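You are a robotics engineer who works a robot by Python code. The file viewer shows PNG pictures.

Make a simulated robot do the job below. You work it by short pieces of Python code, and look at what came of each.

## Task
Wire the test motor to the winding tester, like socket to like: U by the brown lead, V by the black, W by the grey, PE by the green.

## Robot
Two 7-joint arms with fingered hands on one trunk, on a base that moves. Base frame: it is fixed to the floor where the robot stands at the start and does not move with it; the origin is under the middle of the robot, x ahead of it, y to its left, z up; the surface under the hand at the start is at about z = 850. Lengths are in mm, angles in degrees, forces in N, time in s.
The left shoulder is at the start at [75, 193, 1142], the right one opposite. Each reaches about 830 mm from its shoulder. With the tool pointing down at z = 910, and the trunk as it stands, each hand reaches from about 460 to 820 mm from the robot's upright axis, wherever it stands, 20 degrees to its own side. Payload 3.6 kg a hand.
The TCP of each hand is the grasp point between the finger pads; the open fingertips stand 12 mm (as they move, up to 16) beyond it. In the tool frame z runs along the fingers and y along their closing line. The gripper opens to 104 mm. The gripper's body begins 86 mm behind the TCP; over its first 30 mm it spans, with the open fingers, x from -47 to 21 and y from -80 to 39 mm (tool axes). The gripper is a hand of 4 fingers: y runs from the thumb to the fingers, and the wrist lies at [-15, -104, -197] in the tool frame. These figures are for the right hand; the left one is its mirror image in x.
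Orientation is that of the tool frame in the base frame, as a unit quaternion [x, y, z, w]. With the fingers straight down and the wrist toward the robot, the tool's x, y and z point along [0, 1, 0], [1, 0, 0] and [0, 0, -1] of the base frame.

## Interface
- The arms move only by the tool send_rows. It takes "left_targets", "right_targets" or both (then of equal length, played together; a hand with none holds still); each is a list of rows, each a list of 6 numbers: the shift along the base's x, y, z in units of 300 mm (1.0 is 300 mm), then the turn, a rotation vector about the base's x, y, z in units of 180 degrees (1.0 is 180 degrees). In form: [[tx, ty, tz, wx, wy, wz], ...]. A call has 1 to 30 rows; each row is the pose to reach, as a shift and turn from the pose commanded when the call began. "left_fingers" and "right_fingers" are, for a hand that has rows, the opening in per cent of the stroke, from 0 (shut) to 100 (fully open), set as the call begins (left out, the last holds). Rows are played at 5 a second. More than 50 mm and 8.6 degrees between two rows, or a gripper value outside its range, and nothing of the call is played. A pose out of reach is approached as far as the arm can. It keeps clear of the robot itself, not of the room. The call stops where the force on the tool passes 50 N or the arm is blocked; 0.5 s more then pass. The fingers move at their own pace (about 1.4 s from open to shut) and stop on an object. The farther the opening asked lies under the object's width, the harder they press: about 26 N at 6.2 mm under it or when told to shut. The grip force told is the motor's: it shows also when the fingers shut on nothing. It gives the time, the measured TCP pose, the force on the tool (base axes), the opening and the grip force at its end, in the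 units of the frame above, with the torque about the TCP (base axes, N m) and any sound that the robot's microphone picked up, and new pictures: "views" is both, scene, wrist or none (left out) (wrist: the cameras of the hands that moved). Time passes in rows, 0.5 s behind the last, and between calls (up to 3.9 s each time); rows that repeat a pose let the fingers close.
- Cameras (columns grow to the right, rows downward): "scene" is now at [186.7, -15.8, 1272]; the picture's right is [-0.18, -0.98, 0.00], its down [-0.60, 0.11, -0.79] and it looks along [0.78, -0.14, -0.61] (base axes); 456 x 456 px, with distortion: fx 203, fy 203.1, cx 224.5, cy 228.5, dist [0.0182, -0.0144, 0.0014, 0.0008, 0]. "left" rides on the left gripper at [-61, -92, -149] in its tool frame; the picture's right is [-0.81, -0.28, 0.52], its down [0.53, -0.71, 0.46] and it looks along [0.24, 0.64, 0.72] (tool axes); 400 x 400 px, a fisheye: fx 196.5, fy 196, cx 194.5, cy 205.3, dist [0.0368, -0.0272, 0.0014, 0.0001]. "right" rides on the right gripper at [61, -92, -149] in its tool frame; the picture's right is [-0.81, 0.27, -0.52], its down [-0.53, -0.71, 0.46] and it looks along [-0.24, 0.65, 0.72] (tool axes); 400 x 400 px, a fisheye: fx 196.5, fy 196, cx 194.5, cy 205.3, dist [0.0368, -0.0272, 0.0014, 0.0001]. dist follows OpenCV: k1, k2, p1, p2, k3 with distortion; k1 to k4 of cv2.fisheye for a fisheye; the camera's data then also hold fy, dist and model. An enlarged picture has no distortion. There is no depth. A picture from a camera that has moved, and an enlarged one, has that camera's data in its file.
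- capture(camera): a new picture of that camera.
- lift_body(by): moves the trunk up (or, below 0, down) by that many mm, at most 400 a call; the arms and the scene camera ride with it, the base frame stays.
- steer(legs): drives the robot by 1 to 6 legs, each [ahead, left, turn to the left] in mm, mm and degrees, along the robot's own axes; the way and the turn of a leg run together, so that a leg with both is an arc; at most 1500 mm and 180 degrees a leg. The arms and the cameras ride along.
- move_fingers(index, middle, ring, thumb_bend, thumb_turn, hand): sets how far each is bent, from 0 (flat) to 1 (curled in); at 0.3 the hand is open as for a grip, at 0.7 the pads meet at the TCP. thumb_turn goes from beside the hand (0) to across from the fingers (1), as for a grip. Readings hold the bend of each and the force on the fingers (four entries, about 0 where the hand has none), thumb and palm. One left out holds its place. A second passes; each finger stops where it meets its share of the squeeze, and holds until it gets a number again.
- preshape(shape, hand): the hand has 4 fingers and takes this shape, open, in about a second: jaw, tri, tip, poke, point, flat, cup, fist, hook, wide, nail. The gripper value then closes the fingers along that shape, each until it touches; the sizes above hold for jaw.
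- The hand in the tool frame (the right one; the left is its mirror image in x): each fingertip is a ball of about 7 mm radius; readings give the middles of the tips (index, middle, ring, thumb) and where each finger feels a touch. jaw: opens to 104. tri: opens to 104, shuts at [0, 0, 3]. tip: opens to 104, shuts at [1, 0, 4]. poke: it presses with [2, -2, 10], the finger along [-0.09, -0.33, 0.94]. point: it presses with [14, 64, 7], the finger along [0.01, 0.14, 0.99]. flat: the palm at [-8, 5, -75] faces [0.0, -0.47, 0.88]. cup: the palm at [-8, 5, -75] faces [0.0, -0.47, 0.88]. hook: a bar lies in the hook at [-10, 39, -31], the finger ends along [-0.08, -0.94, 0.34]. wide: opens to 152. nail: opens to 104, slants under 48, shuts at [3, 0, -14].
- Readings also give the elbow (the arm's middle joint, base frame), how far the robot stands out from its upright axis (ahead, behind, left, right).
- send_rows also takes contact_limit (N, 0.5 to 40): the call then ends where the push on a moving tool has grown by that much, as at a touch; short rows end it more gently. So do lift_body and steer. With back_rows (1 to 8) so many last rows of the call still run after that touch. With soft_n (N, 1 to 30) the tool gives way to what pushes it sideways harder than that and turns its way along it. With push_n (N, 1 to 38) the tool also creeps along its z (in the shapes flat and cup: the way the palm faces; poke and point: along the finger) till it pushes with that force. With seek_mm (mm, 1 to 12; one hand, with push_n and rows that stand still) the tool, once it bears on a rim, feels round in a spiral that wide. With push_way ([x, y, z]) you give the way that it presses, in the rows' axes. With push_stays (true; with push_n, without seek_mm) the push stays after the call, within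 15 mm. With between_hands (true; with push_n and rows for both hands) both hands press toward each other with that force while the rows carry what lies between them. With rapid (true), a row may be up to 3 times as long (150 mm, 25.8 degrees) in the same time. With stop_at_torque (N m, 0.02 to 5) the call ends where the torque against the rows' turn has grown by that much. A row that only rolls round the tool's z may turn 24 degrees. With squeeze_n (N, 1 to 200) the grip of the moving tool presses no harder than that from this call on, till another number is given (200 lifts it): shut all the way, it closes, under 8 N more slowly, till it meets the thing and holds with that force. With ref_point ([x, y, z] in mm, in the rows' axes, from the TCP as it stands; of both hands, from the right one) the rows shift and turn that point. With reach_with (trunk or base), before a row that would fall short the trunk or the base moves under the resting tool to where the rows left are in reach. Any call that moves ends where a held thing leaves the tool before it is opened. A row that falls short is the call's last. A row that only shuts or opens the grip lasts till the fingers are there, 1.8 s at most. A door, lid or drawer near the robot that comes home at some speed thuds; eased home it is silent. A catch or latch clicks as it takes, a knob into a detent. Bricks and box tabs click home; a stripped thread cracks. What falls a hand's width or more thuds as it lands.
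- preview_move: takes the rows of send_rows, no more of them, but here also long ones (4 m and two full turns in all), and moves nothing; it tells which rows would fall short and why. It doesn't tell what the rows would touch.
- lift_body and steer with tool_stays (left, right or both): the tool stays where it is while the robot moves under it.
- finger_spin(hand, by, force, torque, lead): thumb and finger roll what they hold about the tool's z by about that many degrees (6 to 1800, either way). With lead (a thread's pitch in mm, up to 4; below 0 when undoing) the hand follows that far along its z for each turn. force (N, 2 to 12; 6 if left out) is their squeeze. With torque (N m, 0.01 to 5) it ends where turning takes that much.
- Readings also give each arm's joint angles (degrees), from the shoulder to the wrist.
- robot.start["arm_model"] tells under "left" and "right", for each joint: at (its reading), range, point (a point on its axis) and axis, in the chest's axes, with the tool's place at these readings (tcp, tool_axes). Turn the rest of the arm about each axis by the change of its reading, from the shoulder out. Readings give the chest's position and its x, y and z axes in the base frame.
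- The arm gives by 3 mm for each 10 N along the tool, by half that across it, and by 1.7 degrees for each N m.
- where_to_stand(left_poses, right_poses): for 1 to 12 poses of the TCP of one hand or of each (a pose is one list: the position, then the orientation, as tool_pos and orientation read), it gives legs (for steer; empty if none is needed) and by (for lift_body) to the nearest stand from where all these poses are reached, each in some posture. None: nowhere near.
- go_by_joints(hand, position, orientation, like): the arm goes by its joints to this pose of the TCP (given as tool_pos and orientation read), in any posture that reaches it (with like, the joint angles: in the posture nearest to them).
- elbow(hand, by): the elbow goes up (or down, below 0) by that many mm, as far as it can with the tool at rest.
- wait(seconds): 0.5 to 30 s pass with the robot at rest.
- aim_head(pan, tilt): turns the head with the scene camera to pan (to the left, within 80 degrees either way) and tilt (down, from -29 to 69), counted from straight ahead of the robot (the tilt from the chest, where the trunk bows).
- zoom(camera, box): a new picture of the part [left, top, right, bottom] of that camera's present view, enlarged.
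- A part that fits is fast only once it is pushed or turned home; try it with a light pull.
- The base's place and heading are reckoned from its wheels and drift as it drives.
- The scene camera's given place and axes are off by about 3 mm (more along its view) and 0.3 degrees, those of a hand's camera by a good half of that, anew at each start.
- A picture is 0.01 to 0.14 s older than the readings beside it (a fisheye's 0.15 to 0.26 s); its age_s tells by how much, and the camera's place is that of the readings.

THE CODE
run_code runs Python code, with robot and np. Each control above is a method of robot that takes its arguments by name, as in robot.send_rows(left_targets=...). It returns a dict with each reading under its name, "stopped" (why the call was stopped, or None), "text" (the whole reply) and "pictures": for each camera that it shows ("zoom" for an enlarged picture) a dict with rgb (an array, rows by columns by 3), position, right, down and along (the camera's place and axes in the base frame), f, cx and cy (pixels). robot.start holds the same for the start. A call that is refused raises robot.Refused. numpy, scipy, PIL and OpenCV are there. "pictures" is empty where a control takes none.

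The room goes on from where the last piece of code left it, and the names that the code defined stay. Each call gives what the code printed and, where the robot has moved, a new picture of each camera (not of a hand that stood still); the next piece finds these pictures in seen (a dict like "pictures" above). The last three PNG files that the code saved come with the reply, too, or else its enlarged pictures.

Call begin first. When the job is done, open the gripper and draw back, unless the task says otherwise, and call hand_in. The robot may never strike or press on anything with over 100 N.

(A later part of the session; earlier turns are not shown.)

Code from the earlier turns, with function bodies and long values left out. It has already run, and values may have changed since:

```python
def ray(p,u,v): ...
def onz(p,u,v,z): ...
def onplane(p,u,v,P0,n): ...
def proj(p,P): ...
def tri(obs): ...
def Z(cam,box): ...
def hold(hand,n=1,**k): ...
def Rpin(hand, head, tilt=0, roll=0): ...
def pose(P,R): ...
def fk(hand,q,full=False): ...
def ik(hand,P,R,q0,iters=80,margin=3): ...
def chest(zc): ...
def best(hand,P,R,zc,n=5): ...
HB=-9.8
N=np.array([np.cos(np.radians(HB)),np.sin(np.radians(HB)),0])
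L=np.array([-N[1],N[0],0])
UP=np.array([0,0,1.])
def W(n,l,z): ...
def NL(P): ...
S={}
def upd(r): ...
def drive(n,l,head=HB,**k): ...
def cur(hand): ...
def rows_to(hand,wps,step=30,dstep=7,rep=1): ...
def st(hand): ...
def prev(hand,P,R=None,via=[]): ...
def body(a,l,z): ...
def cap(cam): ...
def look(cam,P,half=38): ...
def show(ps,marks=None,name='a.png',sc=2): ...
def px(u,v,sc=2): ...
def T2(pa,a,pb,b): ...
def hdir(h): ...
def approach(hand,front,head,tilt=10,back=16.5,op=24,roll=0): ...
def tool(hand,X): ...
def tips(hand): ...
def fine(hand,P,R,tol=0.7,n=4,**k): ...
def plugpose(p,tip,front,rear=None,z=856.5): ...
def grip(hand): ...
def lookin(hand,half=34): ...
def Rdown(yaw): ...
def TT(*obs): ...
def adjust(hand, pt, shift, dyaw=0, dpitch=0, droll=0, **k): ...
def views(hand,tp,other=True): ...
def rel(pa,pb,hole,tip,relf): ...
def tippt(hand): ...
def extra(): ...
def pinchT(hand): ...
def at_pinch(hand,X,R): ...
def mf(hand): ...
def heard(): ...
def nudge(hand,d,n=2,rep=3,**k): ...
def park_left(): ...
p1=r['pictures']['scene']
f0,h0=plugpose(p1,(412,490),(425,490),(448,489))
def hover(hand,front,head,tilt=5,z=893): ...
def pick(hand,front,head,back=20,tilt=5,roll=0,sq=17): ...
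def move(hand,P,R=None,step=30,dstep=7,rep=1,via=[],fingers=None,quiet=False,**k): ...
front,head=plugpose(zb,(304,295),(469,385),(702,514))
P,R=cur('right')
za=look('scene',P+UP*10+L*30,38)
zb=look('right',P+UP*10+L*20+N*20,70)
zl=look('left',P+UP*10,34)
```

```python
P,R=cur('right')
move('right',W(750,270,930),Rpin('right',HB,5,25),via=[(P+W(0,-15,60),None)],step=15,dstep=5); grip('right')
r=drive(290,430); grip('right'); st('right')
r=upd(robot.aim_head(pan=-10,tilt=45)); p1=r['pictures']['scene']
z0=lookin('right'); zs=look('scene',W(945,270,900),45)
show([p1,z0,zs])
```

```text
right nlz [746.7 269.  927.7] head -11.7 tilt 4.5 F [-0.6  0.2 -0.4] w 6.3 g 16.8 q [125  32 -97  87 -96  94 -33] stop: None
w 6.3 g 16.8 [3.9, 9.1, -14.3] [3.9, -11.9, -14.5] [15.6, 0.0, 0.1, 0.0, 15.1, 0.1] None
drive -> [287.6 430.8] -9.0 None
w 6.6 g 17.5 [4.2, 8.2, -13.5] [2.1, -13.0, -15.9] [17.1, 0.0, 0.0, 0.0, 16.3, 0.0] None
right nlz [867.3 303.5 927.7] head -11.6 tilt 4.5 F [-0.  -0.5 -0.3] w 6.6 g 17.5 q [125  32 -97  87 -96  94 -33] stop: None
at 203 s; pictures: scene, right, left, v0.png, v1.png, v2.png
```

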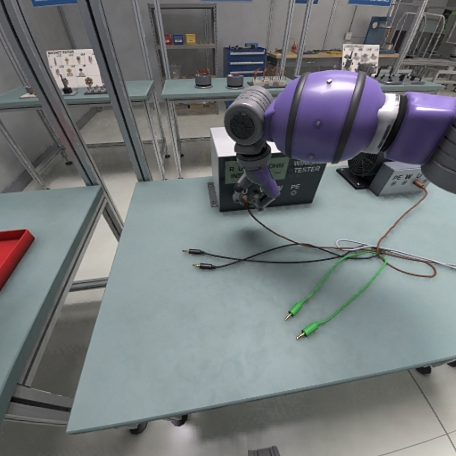

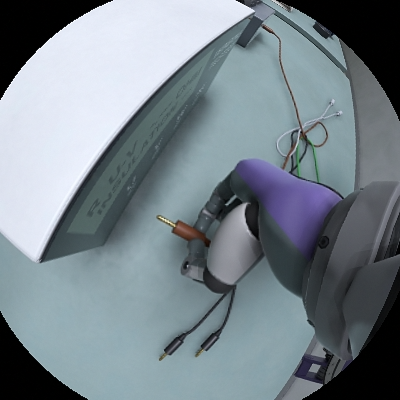

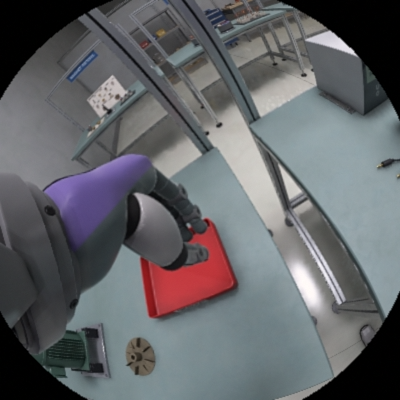

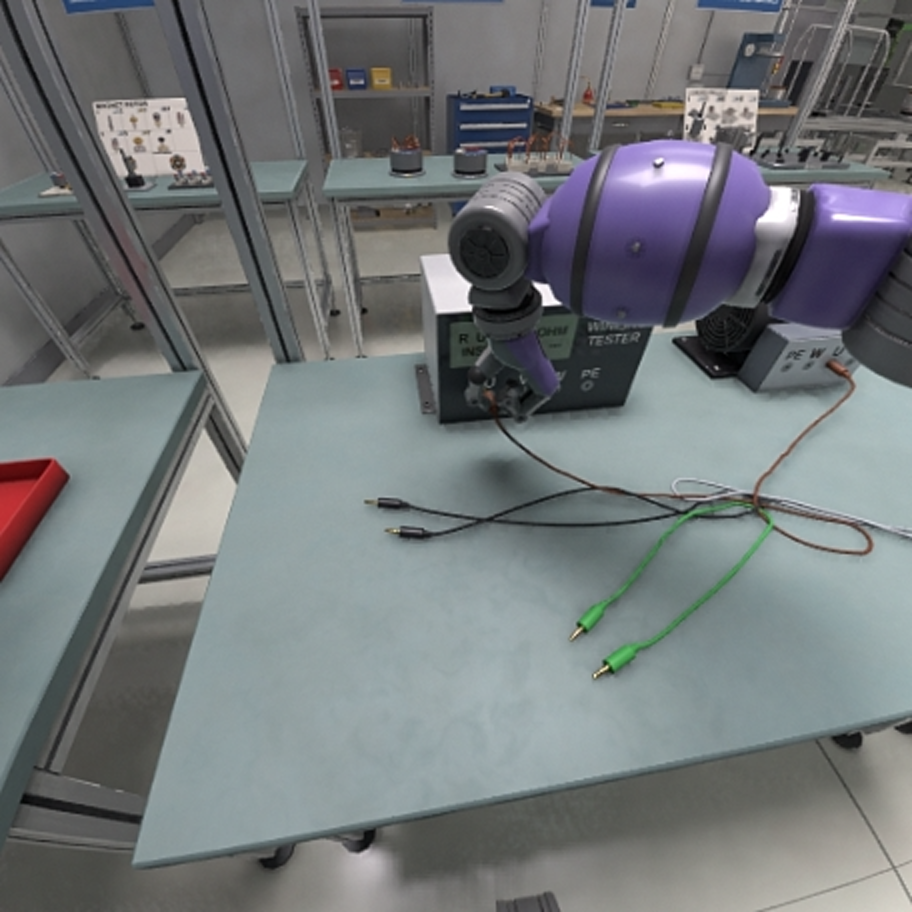

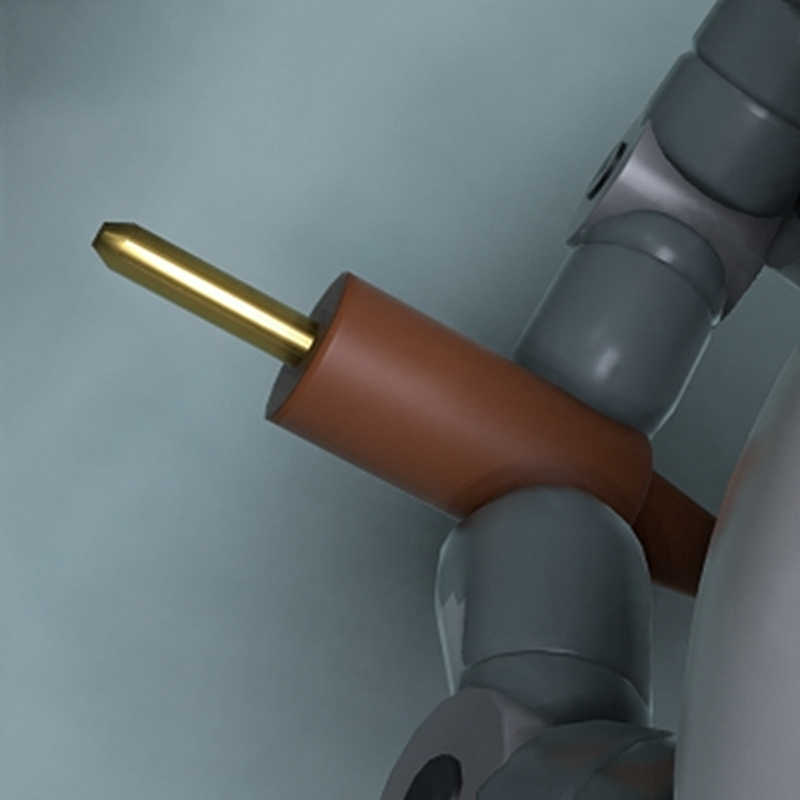

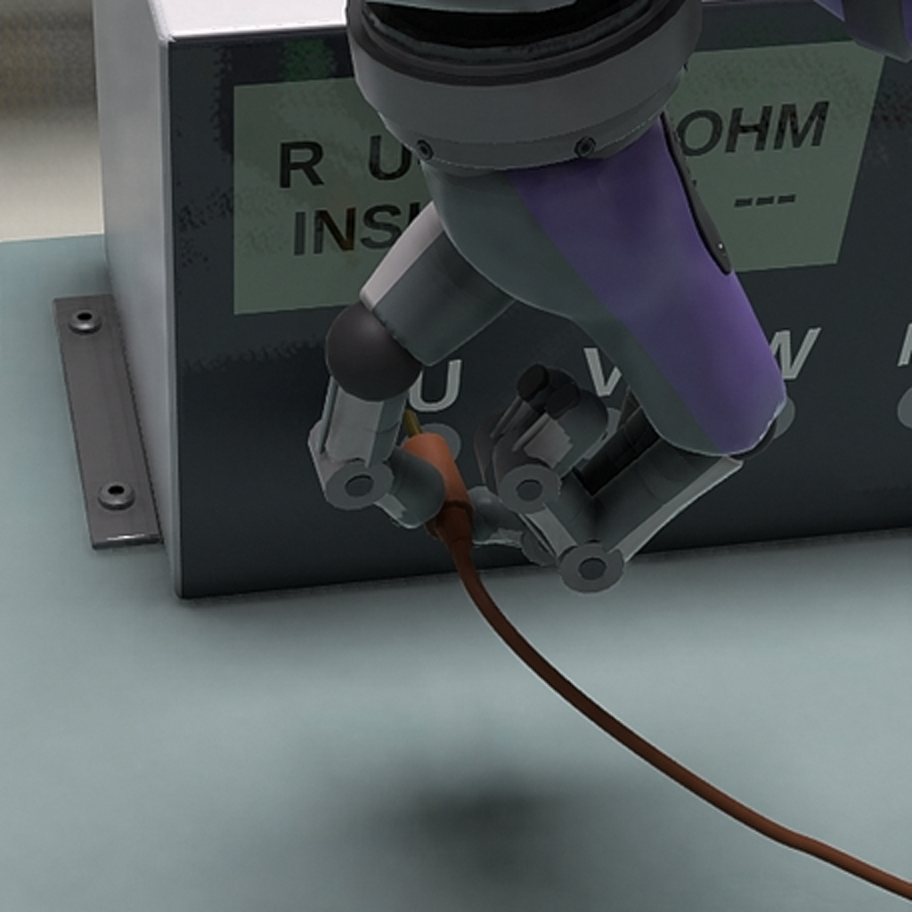

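```python
A=onz(zs,*px(182,598),855); B=onz(zs,*px(900,532),855); print(NL(A),NL(B))
Hs=onplane(zs,*px(433,443),A,N); print('U approx',NL(Hs))
def tippt(hand,ln=38.5):
    P,R=cur(hand); s=1 if hand=='right' else -1
    return P+R@(pinchT(hand)+ln*np.array([s*np.cos(np.radians(5)),0,np.sin(np.radians(5))]))
print('tip',NL(tippt('right')))
G,R=adjust('right',tippt('right'),NL(Hs+W(-22,0,-4)-tippt('right')))
move('right',G,R,step=8,contact_limit=4)
hl=NL(Hs)[1]
move('left',W(845,hl+265,950),Rdown(HB-60),via=[(W(800,hl+400,1040),Rdown(HB-40))],dstep=6)
tp=Hs-N*10-UP*4
zs,zw,zl=views('right',tp)
```

```text
[948. 352. 855.] [942.  122.7 855. ]
U approx [948.  276.7 903.9]
tip [907.  298.5 941.9]
right nlz [885.4 280.8 885.8] head -11.6 tilt 4.5 F [-0.3  0.5 -0.2] w 6.7 g 16.4 q [121  33 -99  82 -99  89 -37] stop: None
left nlz [843.5 543.4 951.2] head -160.2 tilt -0.1 F [-1.   0.1 -0.7] w 9.4 g 0.1 q [ 85  34 -37  97  73 -86 -17] stop: None
at 209 s; pictures: scene, right, left, v0.png, v1.png, v2.png
```

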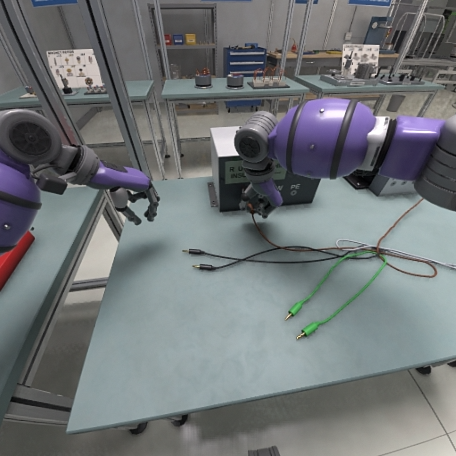

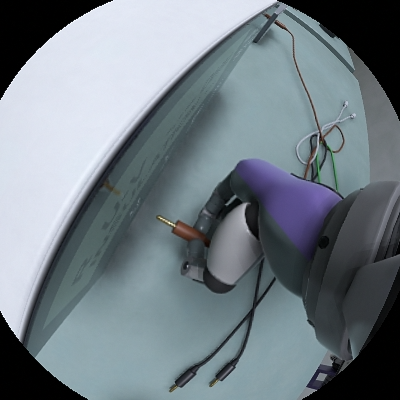

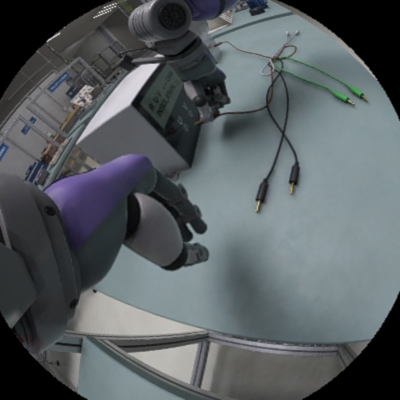

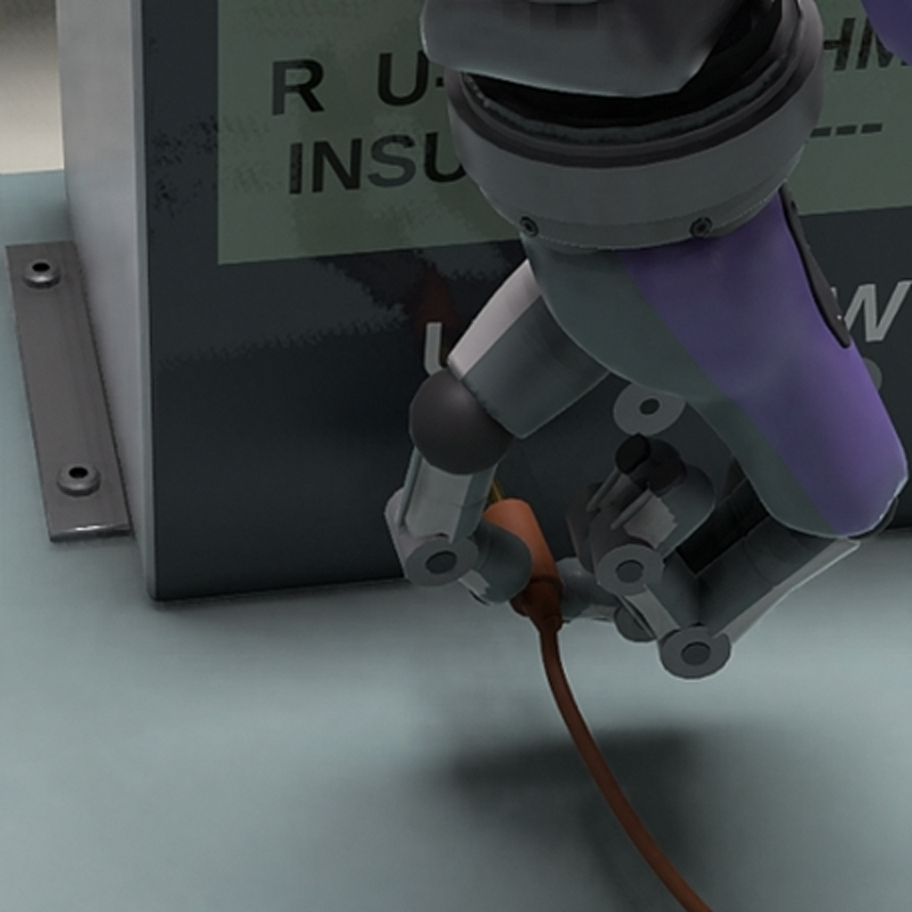

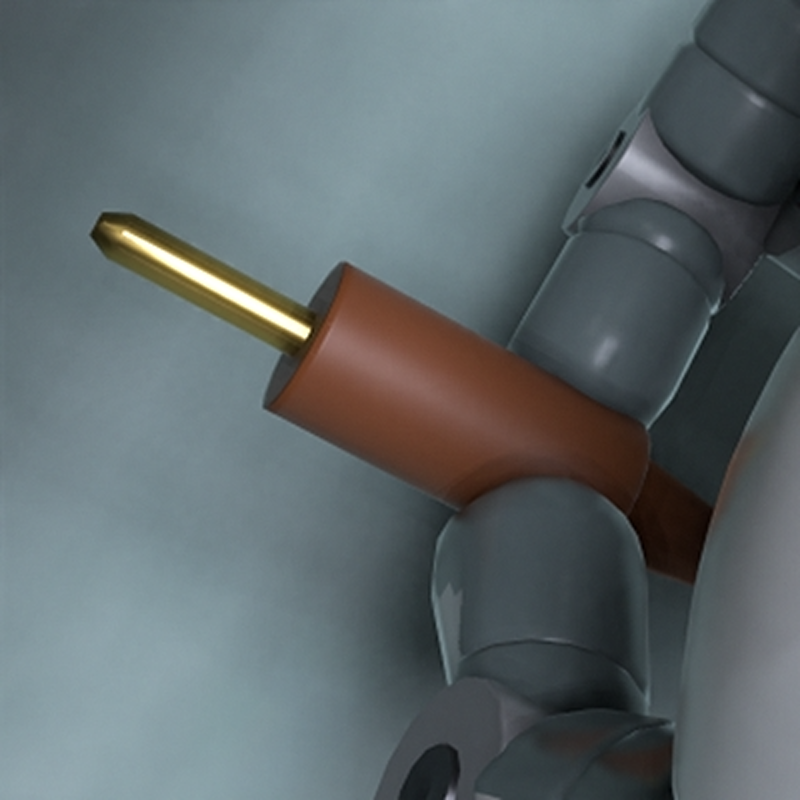

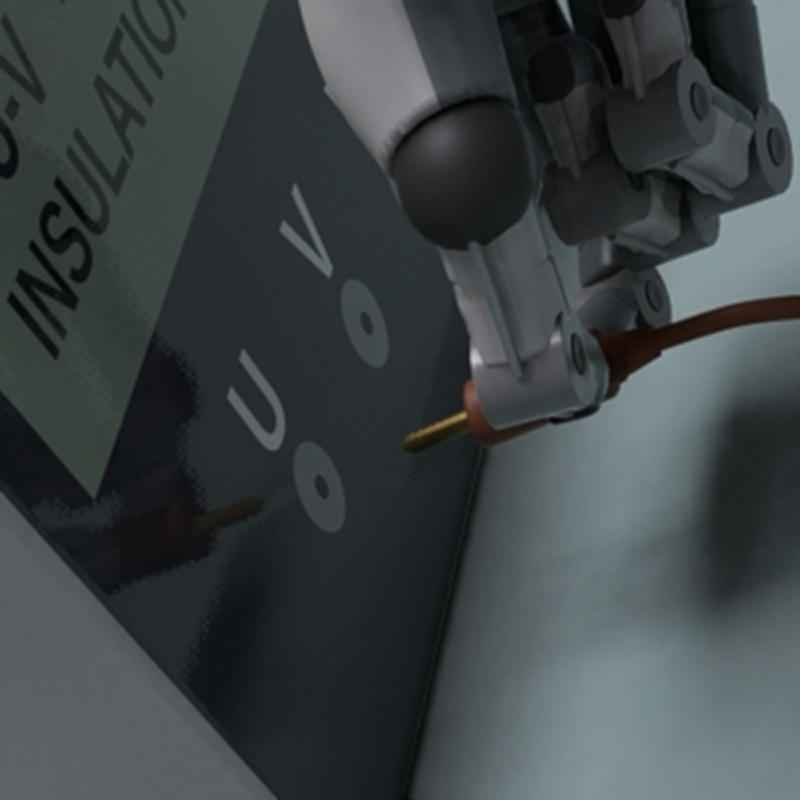

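```python
def axplane(p,a,b):
    o,d1=ray(p,*px(*a)); o,d2=ray(p,*px(*b)); n=np.cross(d1,d2); return o,n/np.linalg.norm(n)
def axis_from(ps,sa,sb,pl,tip,relf):
    o,n=axplane(ps,sa,sb); T=onplane(pl,*px(*tip),o,n); E=onplane(pl,*px(*relf),o,n)
    d=NL(T-E); yaw=np.degrees(np.arctan2(d[1],d[0])); pit=np.degrees(np.arcsin(d[2]/np.linalg.norm(d)))
    print('tip',NL(T),'yaw %.1f pitch %.1f len %.1f'%(yaw,pit,np.linalg.norm(d))); return T,yaw,pit
V,e=TT((zs,(650,406)),(zl,(366,322))); print(NL(V),e)
U=onplane(zl,*px(321,486),V,hdir(HB-1)); print(NL(U))
T,yaw,pit=axis_from(zs,(497,492),(548,622),zl,(403,445),(660,341))
print(NL(U-T)); print('rel',NL(TT((zs,(548,622)),(zl,(660,341)))[0]))
```

```text
[950.8 224.6 897.7] [0.9, 0.9]
[951.6 274.8 896.2]
tip [933.1 269.7 894.6] yaw -0.6 pitch -0.2 len 58.4
[18.5  5.1  1.6]
rel [874.8 271.8 896.9]
at 209 s; pictures: none, as the robot has not moved
```

```python
G,R=adjust('right',tippt('right'),(12.5,5,1.6),droll=-8)
fine('right',G,R,step=4,dstep=2,contact_limit=3,n=3); grip('right')
zs,zw,zl=views('right',tp); print(NL(zw['position']))
```

```text
right nlz [896.2 285.7 886.7] head -10.8 tilt 5.2 F [ 0.1 -0.2  0.4] w 6.7 g 17.3 q [ 122   26 -101   76 -102   93  -37] stop: None
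w 6.7 g 17.3 [4.2, 8.2, -13.5] [3.5, -12.5, -14.4] [16.3, 0.1, 0.0, 0.0, 15.3, 0.0] None
[ 944.2  329.2 1060.5]
at 211 s; pictures: scene, right, v0.png, v1.png, v2.png
```

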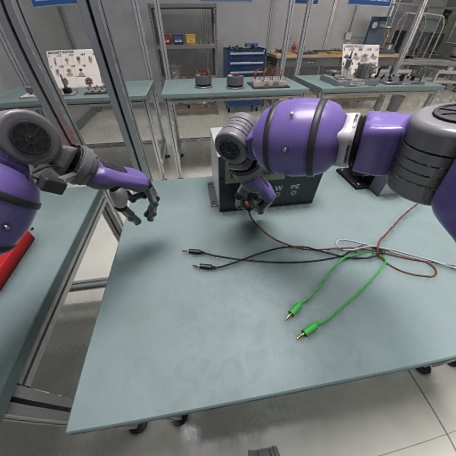

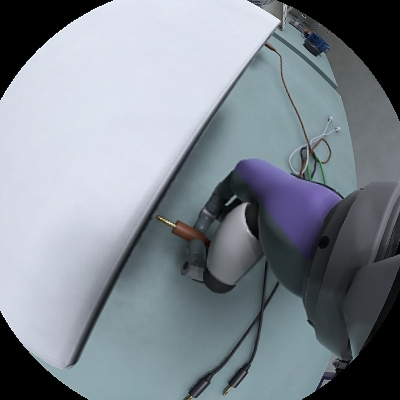

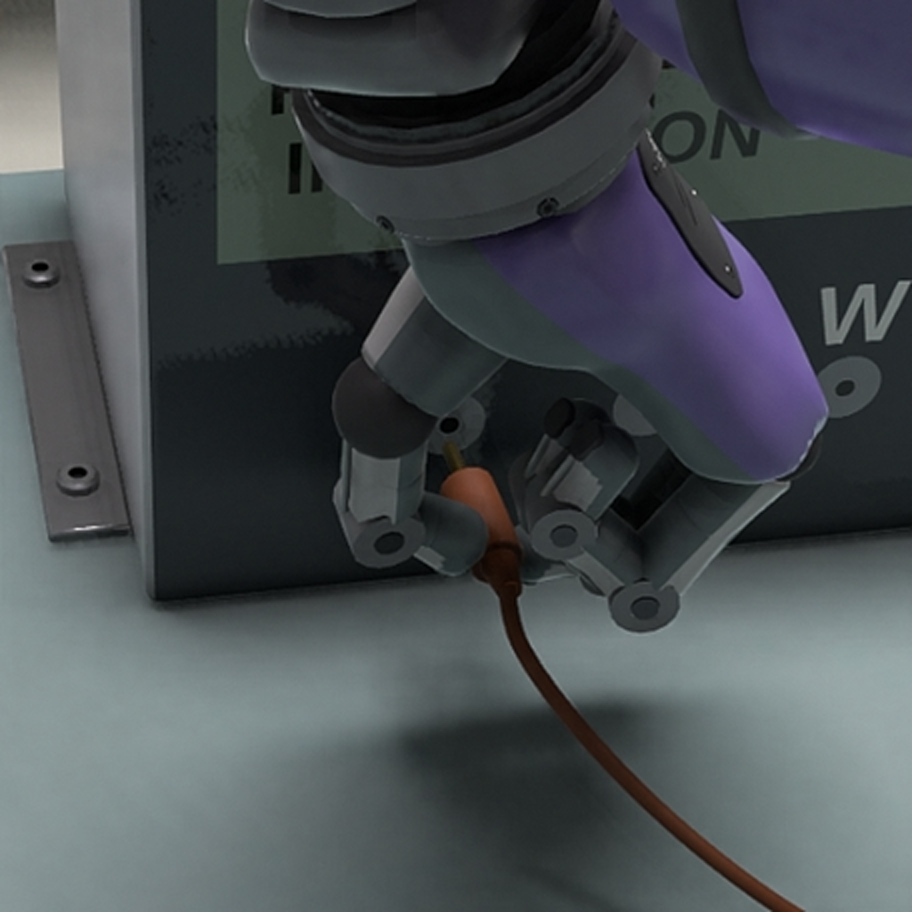

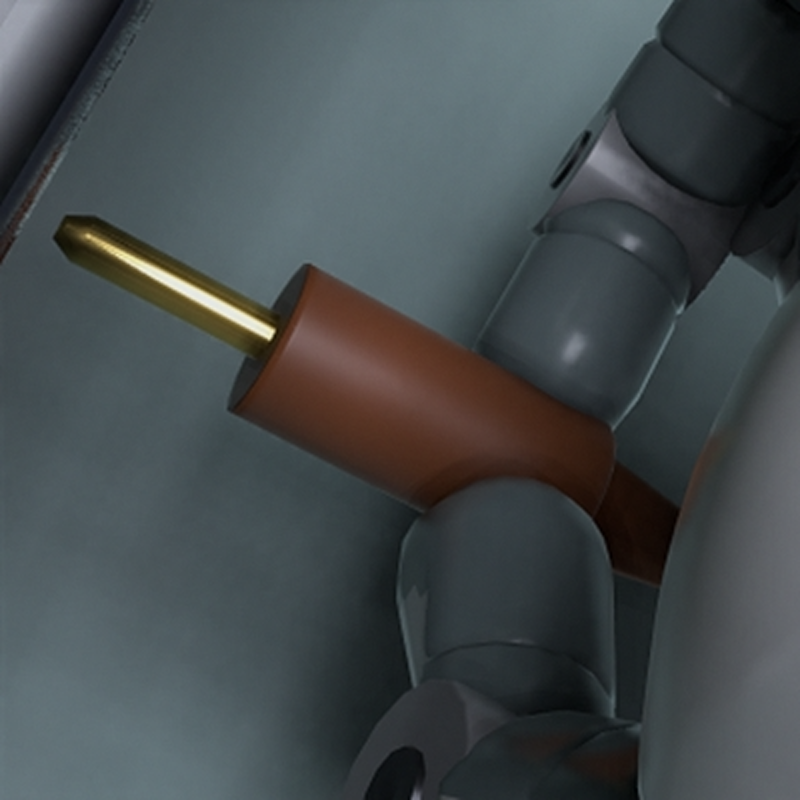

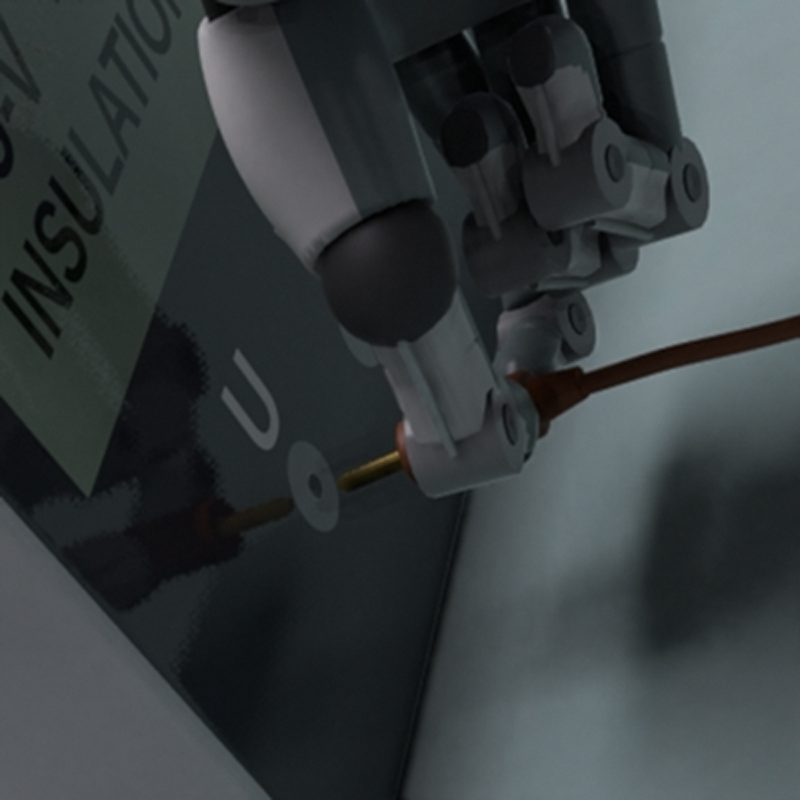

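```python
d,yaw,pit=rel(zs,zl,[(450,425),(315,485)],[(448,444),(339,485)],[(510,589),(585,384)])
def Fn(hand): return NL(np.array(S[hand+'_ft_force']))
def feed(hand,d,depth=6,dyaw=0,dpitch=0):
    G,R=adjust(hand,tippt(hand),(d[0]-2.5,d[1],d[2]),dyaw=dyaw,dpitch=dpitch)
    fine(hand,G,R,step=2,dstep=2,contact_limit=3,n=3,tol=0.6)
    if S['stopped']: return G
    move(hand,G+N*(2.5+depth),R,step=1.2,contact_limit=4.5,rep=2); grip(hand); print('tip depth about',np.dot(cur(hand)[0]-G,N)-2.5)
    return G
G0=feed('right',d,dyaw=-(yaw+1)*0.7,dpitch=-pit*0.5)
zs,zw,zl=views('right',tp)
```

```text
hole [950.3 276.5 898.2] hole-tip [ 6.  -1.9  1. ] yaw 1.2 pitch 0.2 len 56.6 [1.2, 1.2] [1.0, 1.0] [1.0, 1.0]
right nlz [900.3 282.1 888.8] head -12.1 tilt 5.1 F [ 0.1  0.5 -0.4] w 6.7 g 16.7 q [ 122   26 -101   75 -102   94  -37] stop: None
right nlz [908.3 287.7 887.6] head -12.8 tilt 5.0 F [-3.7 -0.5 -0.4] w 6.6 g 17.0 q [ 122   23 -101   71 -102   94  -38] stop: None
w 6.6 g 17.0 [4.2, 8.2, -13.5] [3.5, -12.5, -14.4] [16.0, 0.0, 0.0, 0.0, 14.4, 0.0] None
tip depth about 5.962246112148788
at 216 s; pictures: scene, right, v0.png, v1.png, v2.png
```

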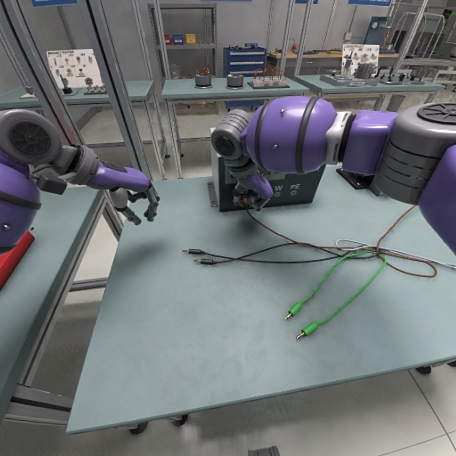

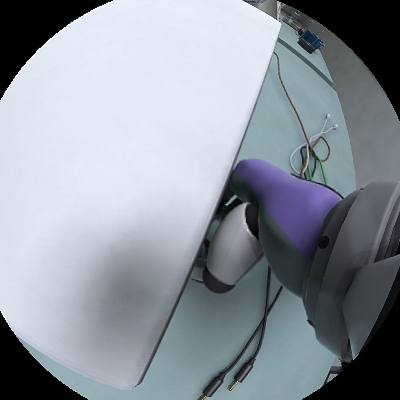

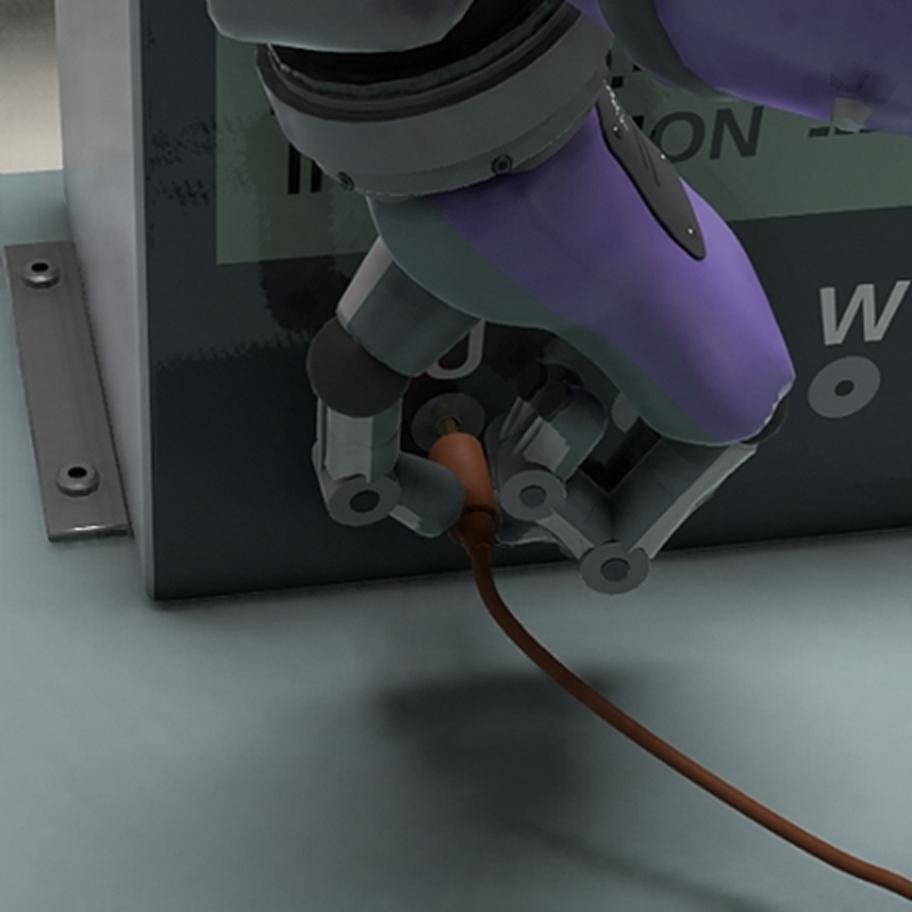

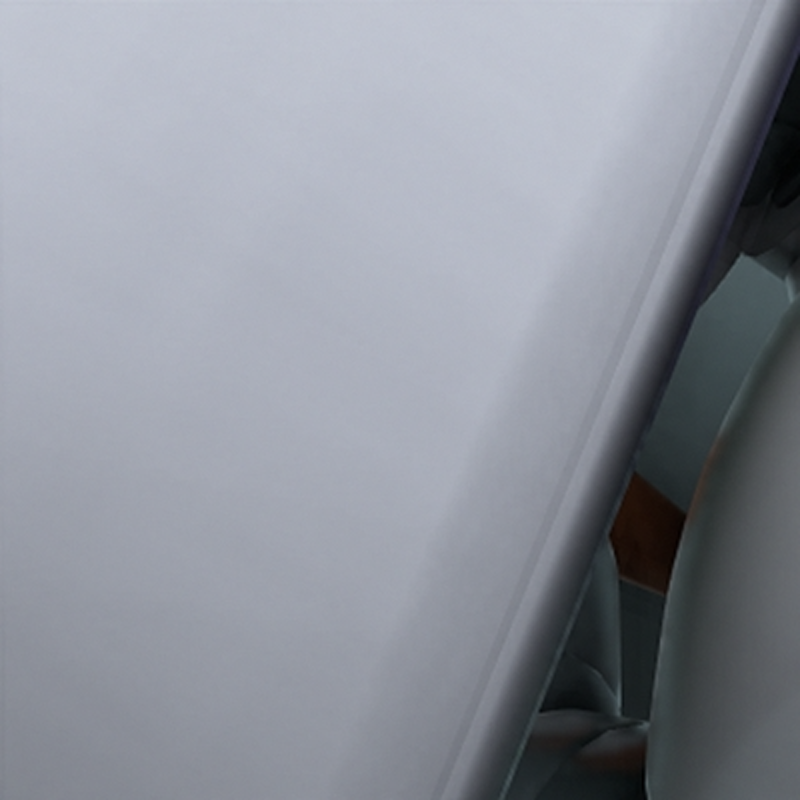

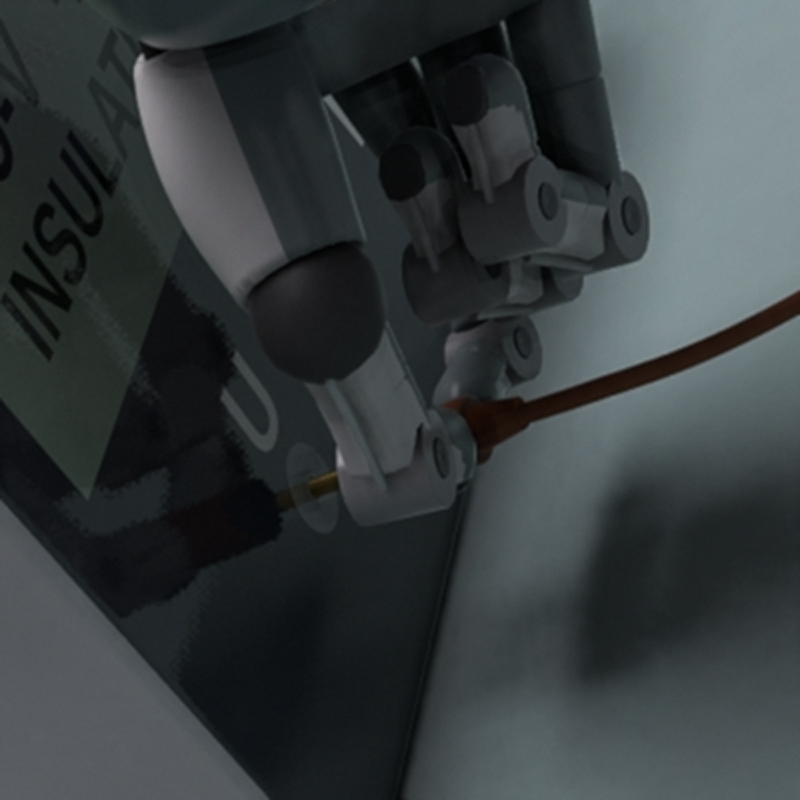

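```python
def home(hand,G0,fmax=13,n=12,step=2):
    for i in range(n):
        F=Fn(hand); c=np.clip(F[1:]*0.2,-0.7,0.7)*(np.abs(F[1:])>1)
        dep=np.dot(cur(hand)[0]-G0,N)-2.5
        nudge(hand,(step if F[0]>-9.5 else 1.2,c[0],c[1]),rep=2)
        if Fn(hand)[0]<-fmax or S['stopped']: break
    print('depth about',np.dot(cur(hand)[0]-G0,N)-2.5)
nudge('right',(0,-1.5,0))
home('right',G0)
zs,zw,zl=views('right',tp)
```

```text
tcp [909.  286.4 888.3] F [-0.1 -1.3 -0.1] w 6.9 ff [15.0, 0.1, 0.0, 0.1, 14.7, 0.0] [] 
tcp [910.  285.9 887.5] F [-4.8 -0.2  0.1] w 6.9 ff [15.2, 0.0, 0.0, 0.0, 14.6, 0.0] [] 
tcp [912.5 285.3 888.7] F [-3.6 -0.5 -1.5] w 6.9 ff [15.4, 0.0, 0.0, 0.0, 14.5, 0.0] [] 
tcp [914.8 285.3 888.9] F [-3.2  0.2  0.4] w 6.9 ff [15.1, 0.1, 0.0, 0.1, 14.6, 0.0] [] 
tcp [915.5 284.8 889.7] F [-5.8 -0.2 -1.2] w 6.9 ff [15.3, 0.0, 0.1, 0.0, 14.5, 0.0] [] 
tcp [916.6 284.9 887.3] F [-7.9 -1.7  0.1] w 6.9 ff [16.1, 0.1, 0.0, 0.0, 13.9, 0.1] [] 
tcp [918.9 285.8 887.5] F [-10.4  -1.3   0.4] w 7.0 ff [16.2, 0.0, 0.0, 0.0, 13.9, 0.0] [] 
tcp [917.2 284.6 887.3] F [-11.   -0.7  -0.1] w 7.0 ff [15.7, 0.1, 0.0, 0.1, 14.5, 0.1] [] 
tcp [917.8 284.4 887.2] F [-11.5  -1.9   0. ] w 6.9 ff [15.7, 0.1, 0.1, 0.0, 13.3, 0.0] [] 
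tcp [922.6 284.2 887.8] F [-5.1  0.1 -0.5] w 6.5 ff [16.0, 0.1, 0.0, 0.1, 15.8, 0.0] [] 
tcp [925.1 283.7 888.7] F [-8.7 -0.1 -0.1] w 6.5 ff [15.5, 0.0, 0.1, 0.0, 14.9, 0.0] ['heard: snap'] 
tcp [925.4 285.4 887. ] F [-12.1  -1.5  -0.1] w 6.7 ff [16.4, 0.0, 0.0, 0.0, 14.3, 0.0] [] 
tcp [925.7 285.1 887. ] F [-12.9  -0.2  -0.6] w 6.8 ff [15.4, 0.1, 0.0, 0.0, 14.0, 0.0] [] 
depth about 23.3547102622363
at 228 s; pictures: scene, right, v0.png, v1.png, v2.png
```

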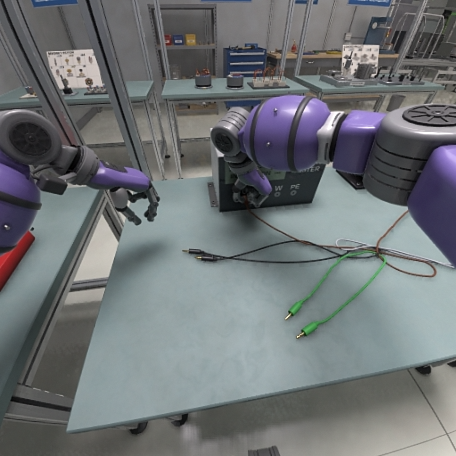

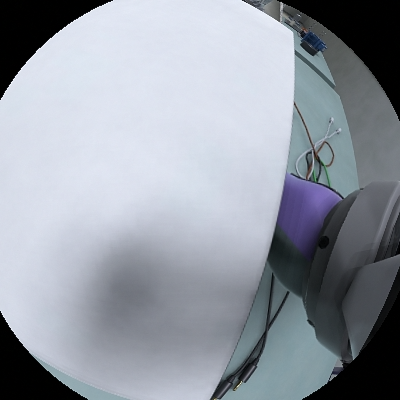

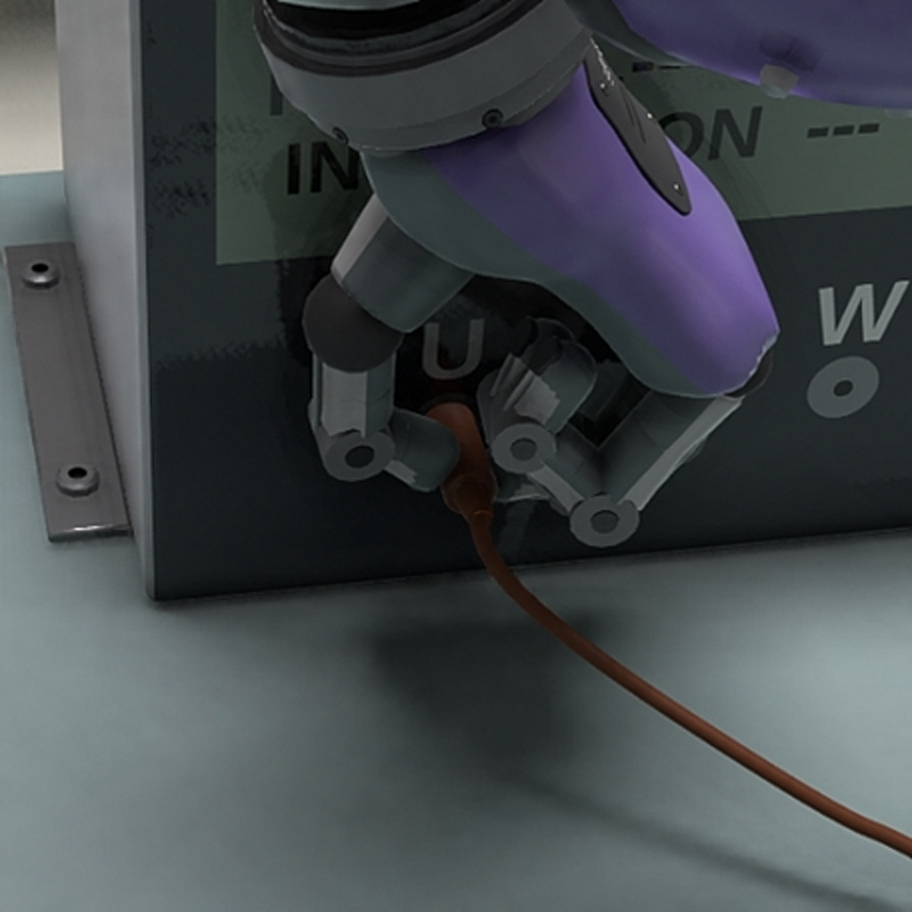

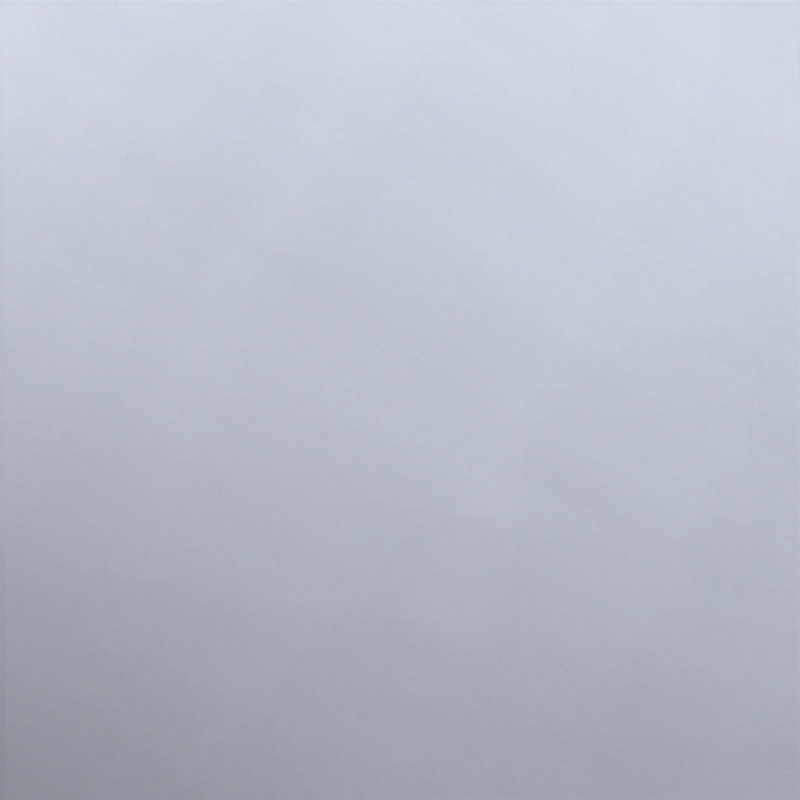

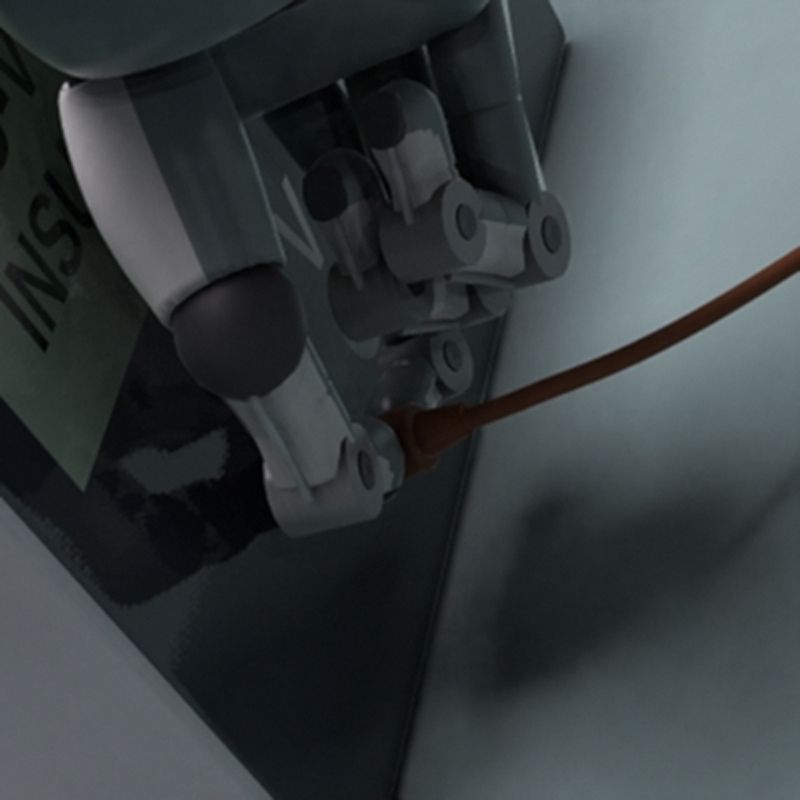

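```python
def unload(hand,pull=1.5):
    F=Fn(hand); nudge(hand,(F[0]*0.3,0,0),rep=2)
    for i in range(7):
        if Fn(hand)[0]>pull: break
        nudge(hand,(-1,0,0),n=1,rep=2)
def release(hand,op=22,side=-3,back=(-45,0,45)):
    upd(hold(hand,6,**{hand+'_fingers':op})); grip(hand)
    P,R=cur(hand)
    move(hand,P+W(*back),None,via=[(P+W(-4,side,22),None)],step=6,contact_limit=4)
def inspect(hand,X):
    o='left' if hand=='right' else 'right'
    ps=[look('scene',X),look(hand,X,34),look(o,X,34)]; show(ps); return ps
unload('right'); release('right',back=(-50,0,45))
zs,zw,zl=inspect('right',W(930,277,898))
```

```text
tcp [925.2 284.6 887.8] F [-3.7 -2.3 -0.2] w 6.8 ff [16.2, 0.1, 0.1, 0.0, 13.7, 0.1] [] 
tcp [924.8 284.6 887.9] F [-1.5 -0.3 -0.2] w 6.7 ff [16.0, 0.0, 0.0, 0.0, 14.5, 0.0] [] 
tcp [923.4 284.8 888.2] F [ 0.   1.1 -0.1] w 6.7 ff [14.9, 0.0, 0.1, 0.0, 15.4, 0.0] [] 
tcp [923.4 284.7 888.3] F [0.2 1.2 0.5] w 6.7 ff [14.6, 0.0, 0.0, 0.0, 15.5, 0.0] [] 
tcp [922.9 284.5 888. ] F [2.7 1.4 1.1] w 6.7 ff [14.3, 0.0, 0.0, 0.0, 15.6, 0.0] [] 
w 23.6 g 0.0 [2.8, 19.4, -14.1] [3.5, -19.8, -15.4] [0.1, 0.1, 0.0, 0.0, 0.0, 0.0] None
right nlz [872.6 283.7 932.8] head -12.8 tilt 5.1 F [ 0.6 -0.2 -0.1] w 23.6 g 0.1 q [126  30 -99  85 -99 100 -32] stop: None
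at 238 s; pictures: scene, right, v0.png, v1.png, v2.png
```

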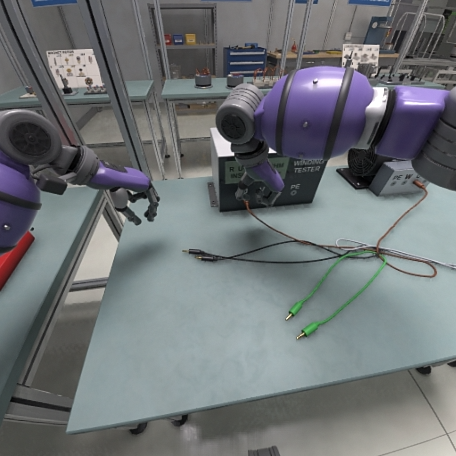

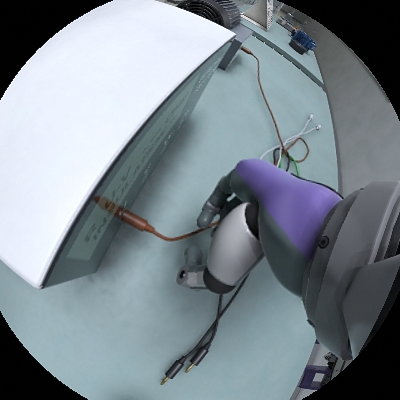

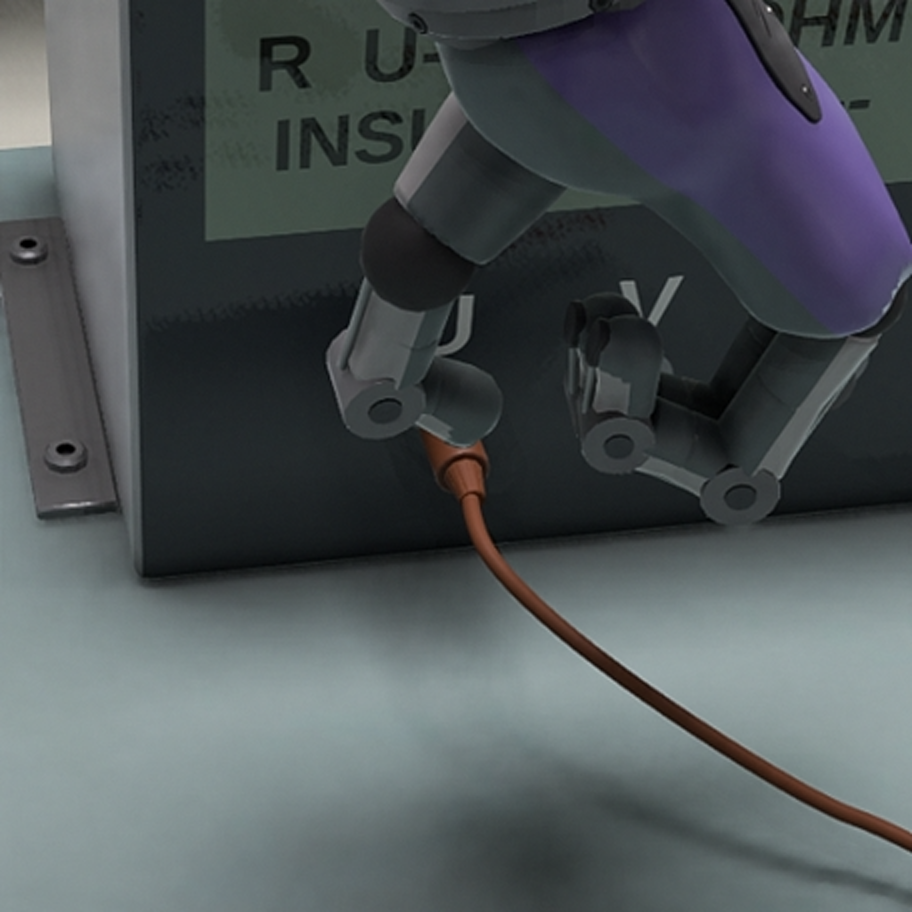

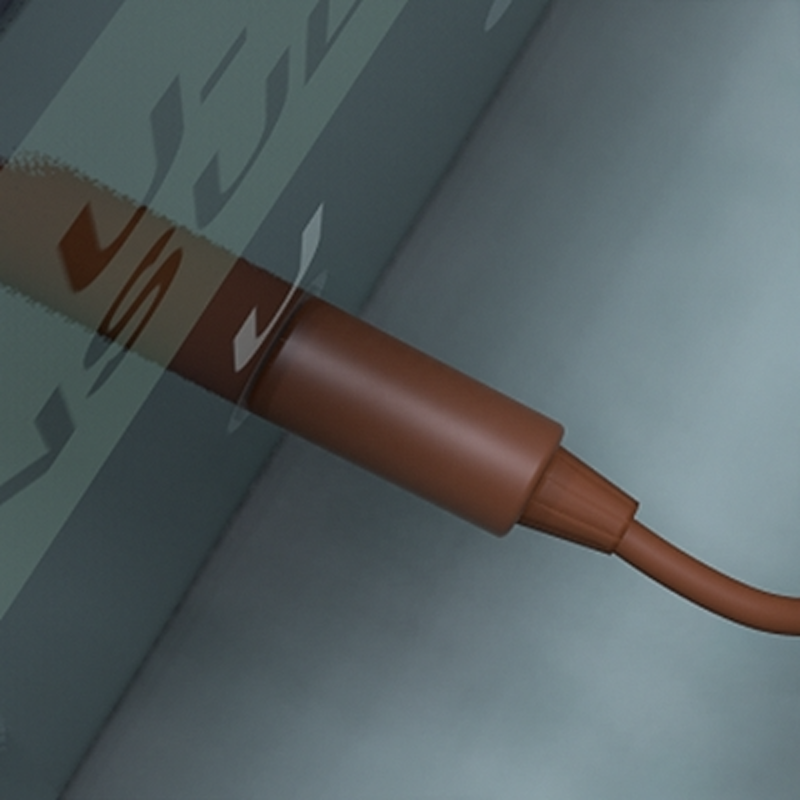

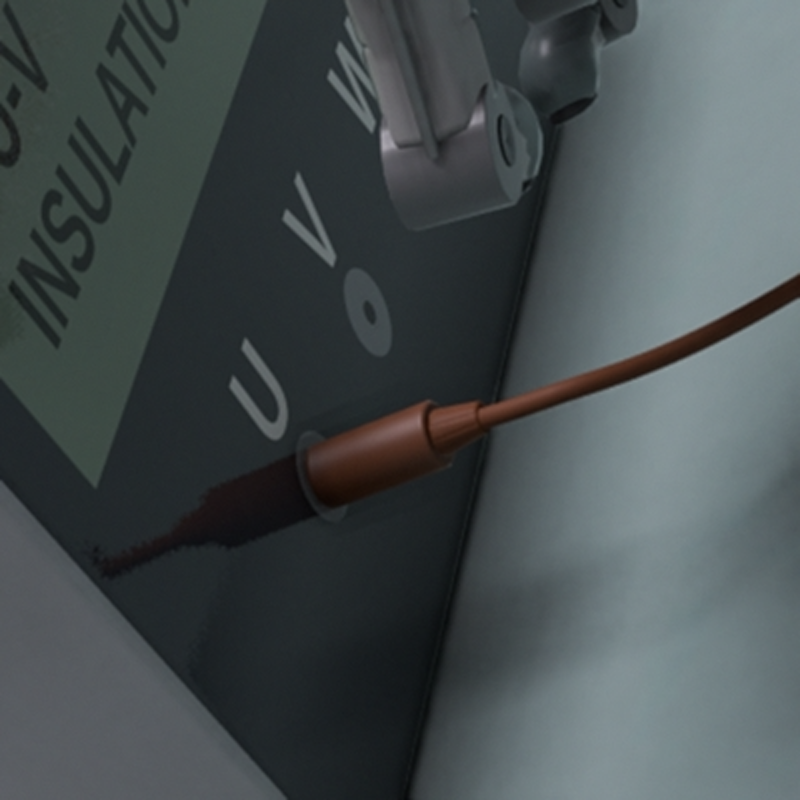

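```python
park_left()
move('right',body(520,-200,1010),Rpin('right',HB+80,0),via=[(cur('right')[0]+UP*60-N*30,None)],dstep=6)
r=upd(robot.aim_head(pan=-10,tilt=55)); p1=r['pictures']['scene']
za=look('scene',W(770,400,857),38); zb=look('right',W(770,400,857),40); zc=look('right',W(730,30,857),50); show([za,zb,zc])
```

```text
left nlz [ 764.6  818.2 1087.8] head -98.8 tilt 0.1 F [0.  0.3 0.4] w 9.4 g 0.0 q [ 78  73 -12 111  74 -96  24] stop: None
right nlz [ 810.8  237.5 1009.8] head 70.5 tilt 0.3 F [ 0.   0.4 -0.3] w 23.6 g 0.1 q [ 144   56 -106  121 -113   77 -102] stop: None
at 246 s; pictures: scene, right, left, v0.png, v1.png, v2.png
```

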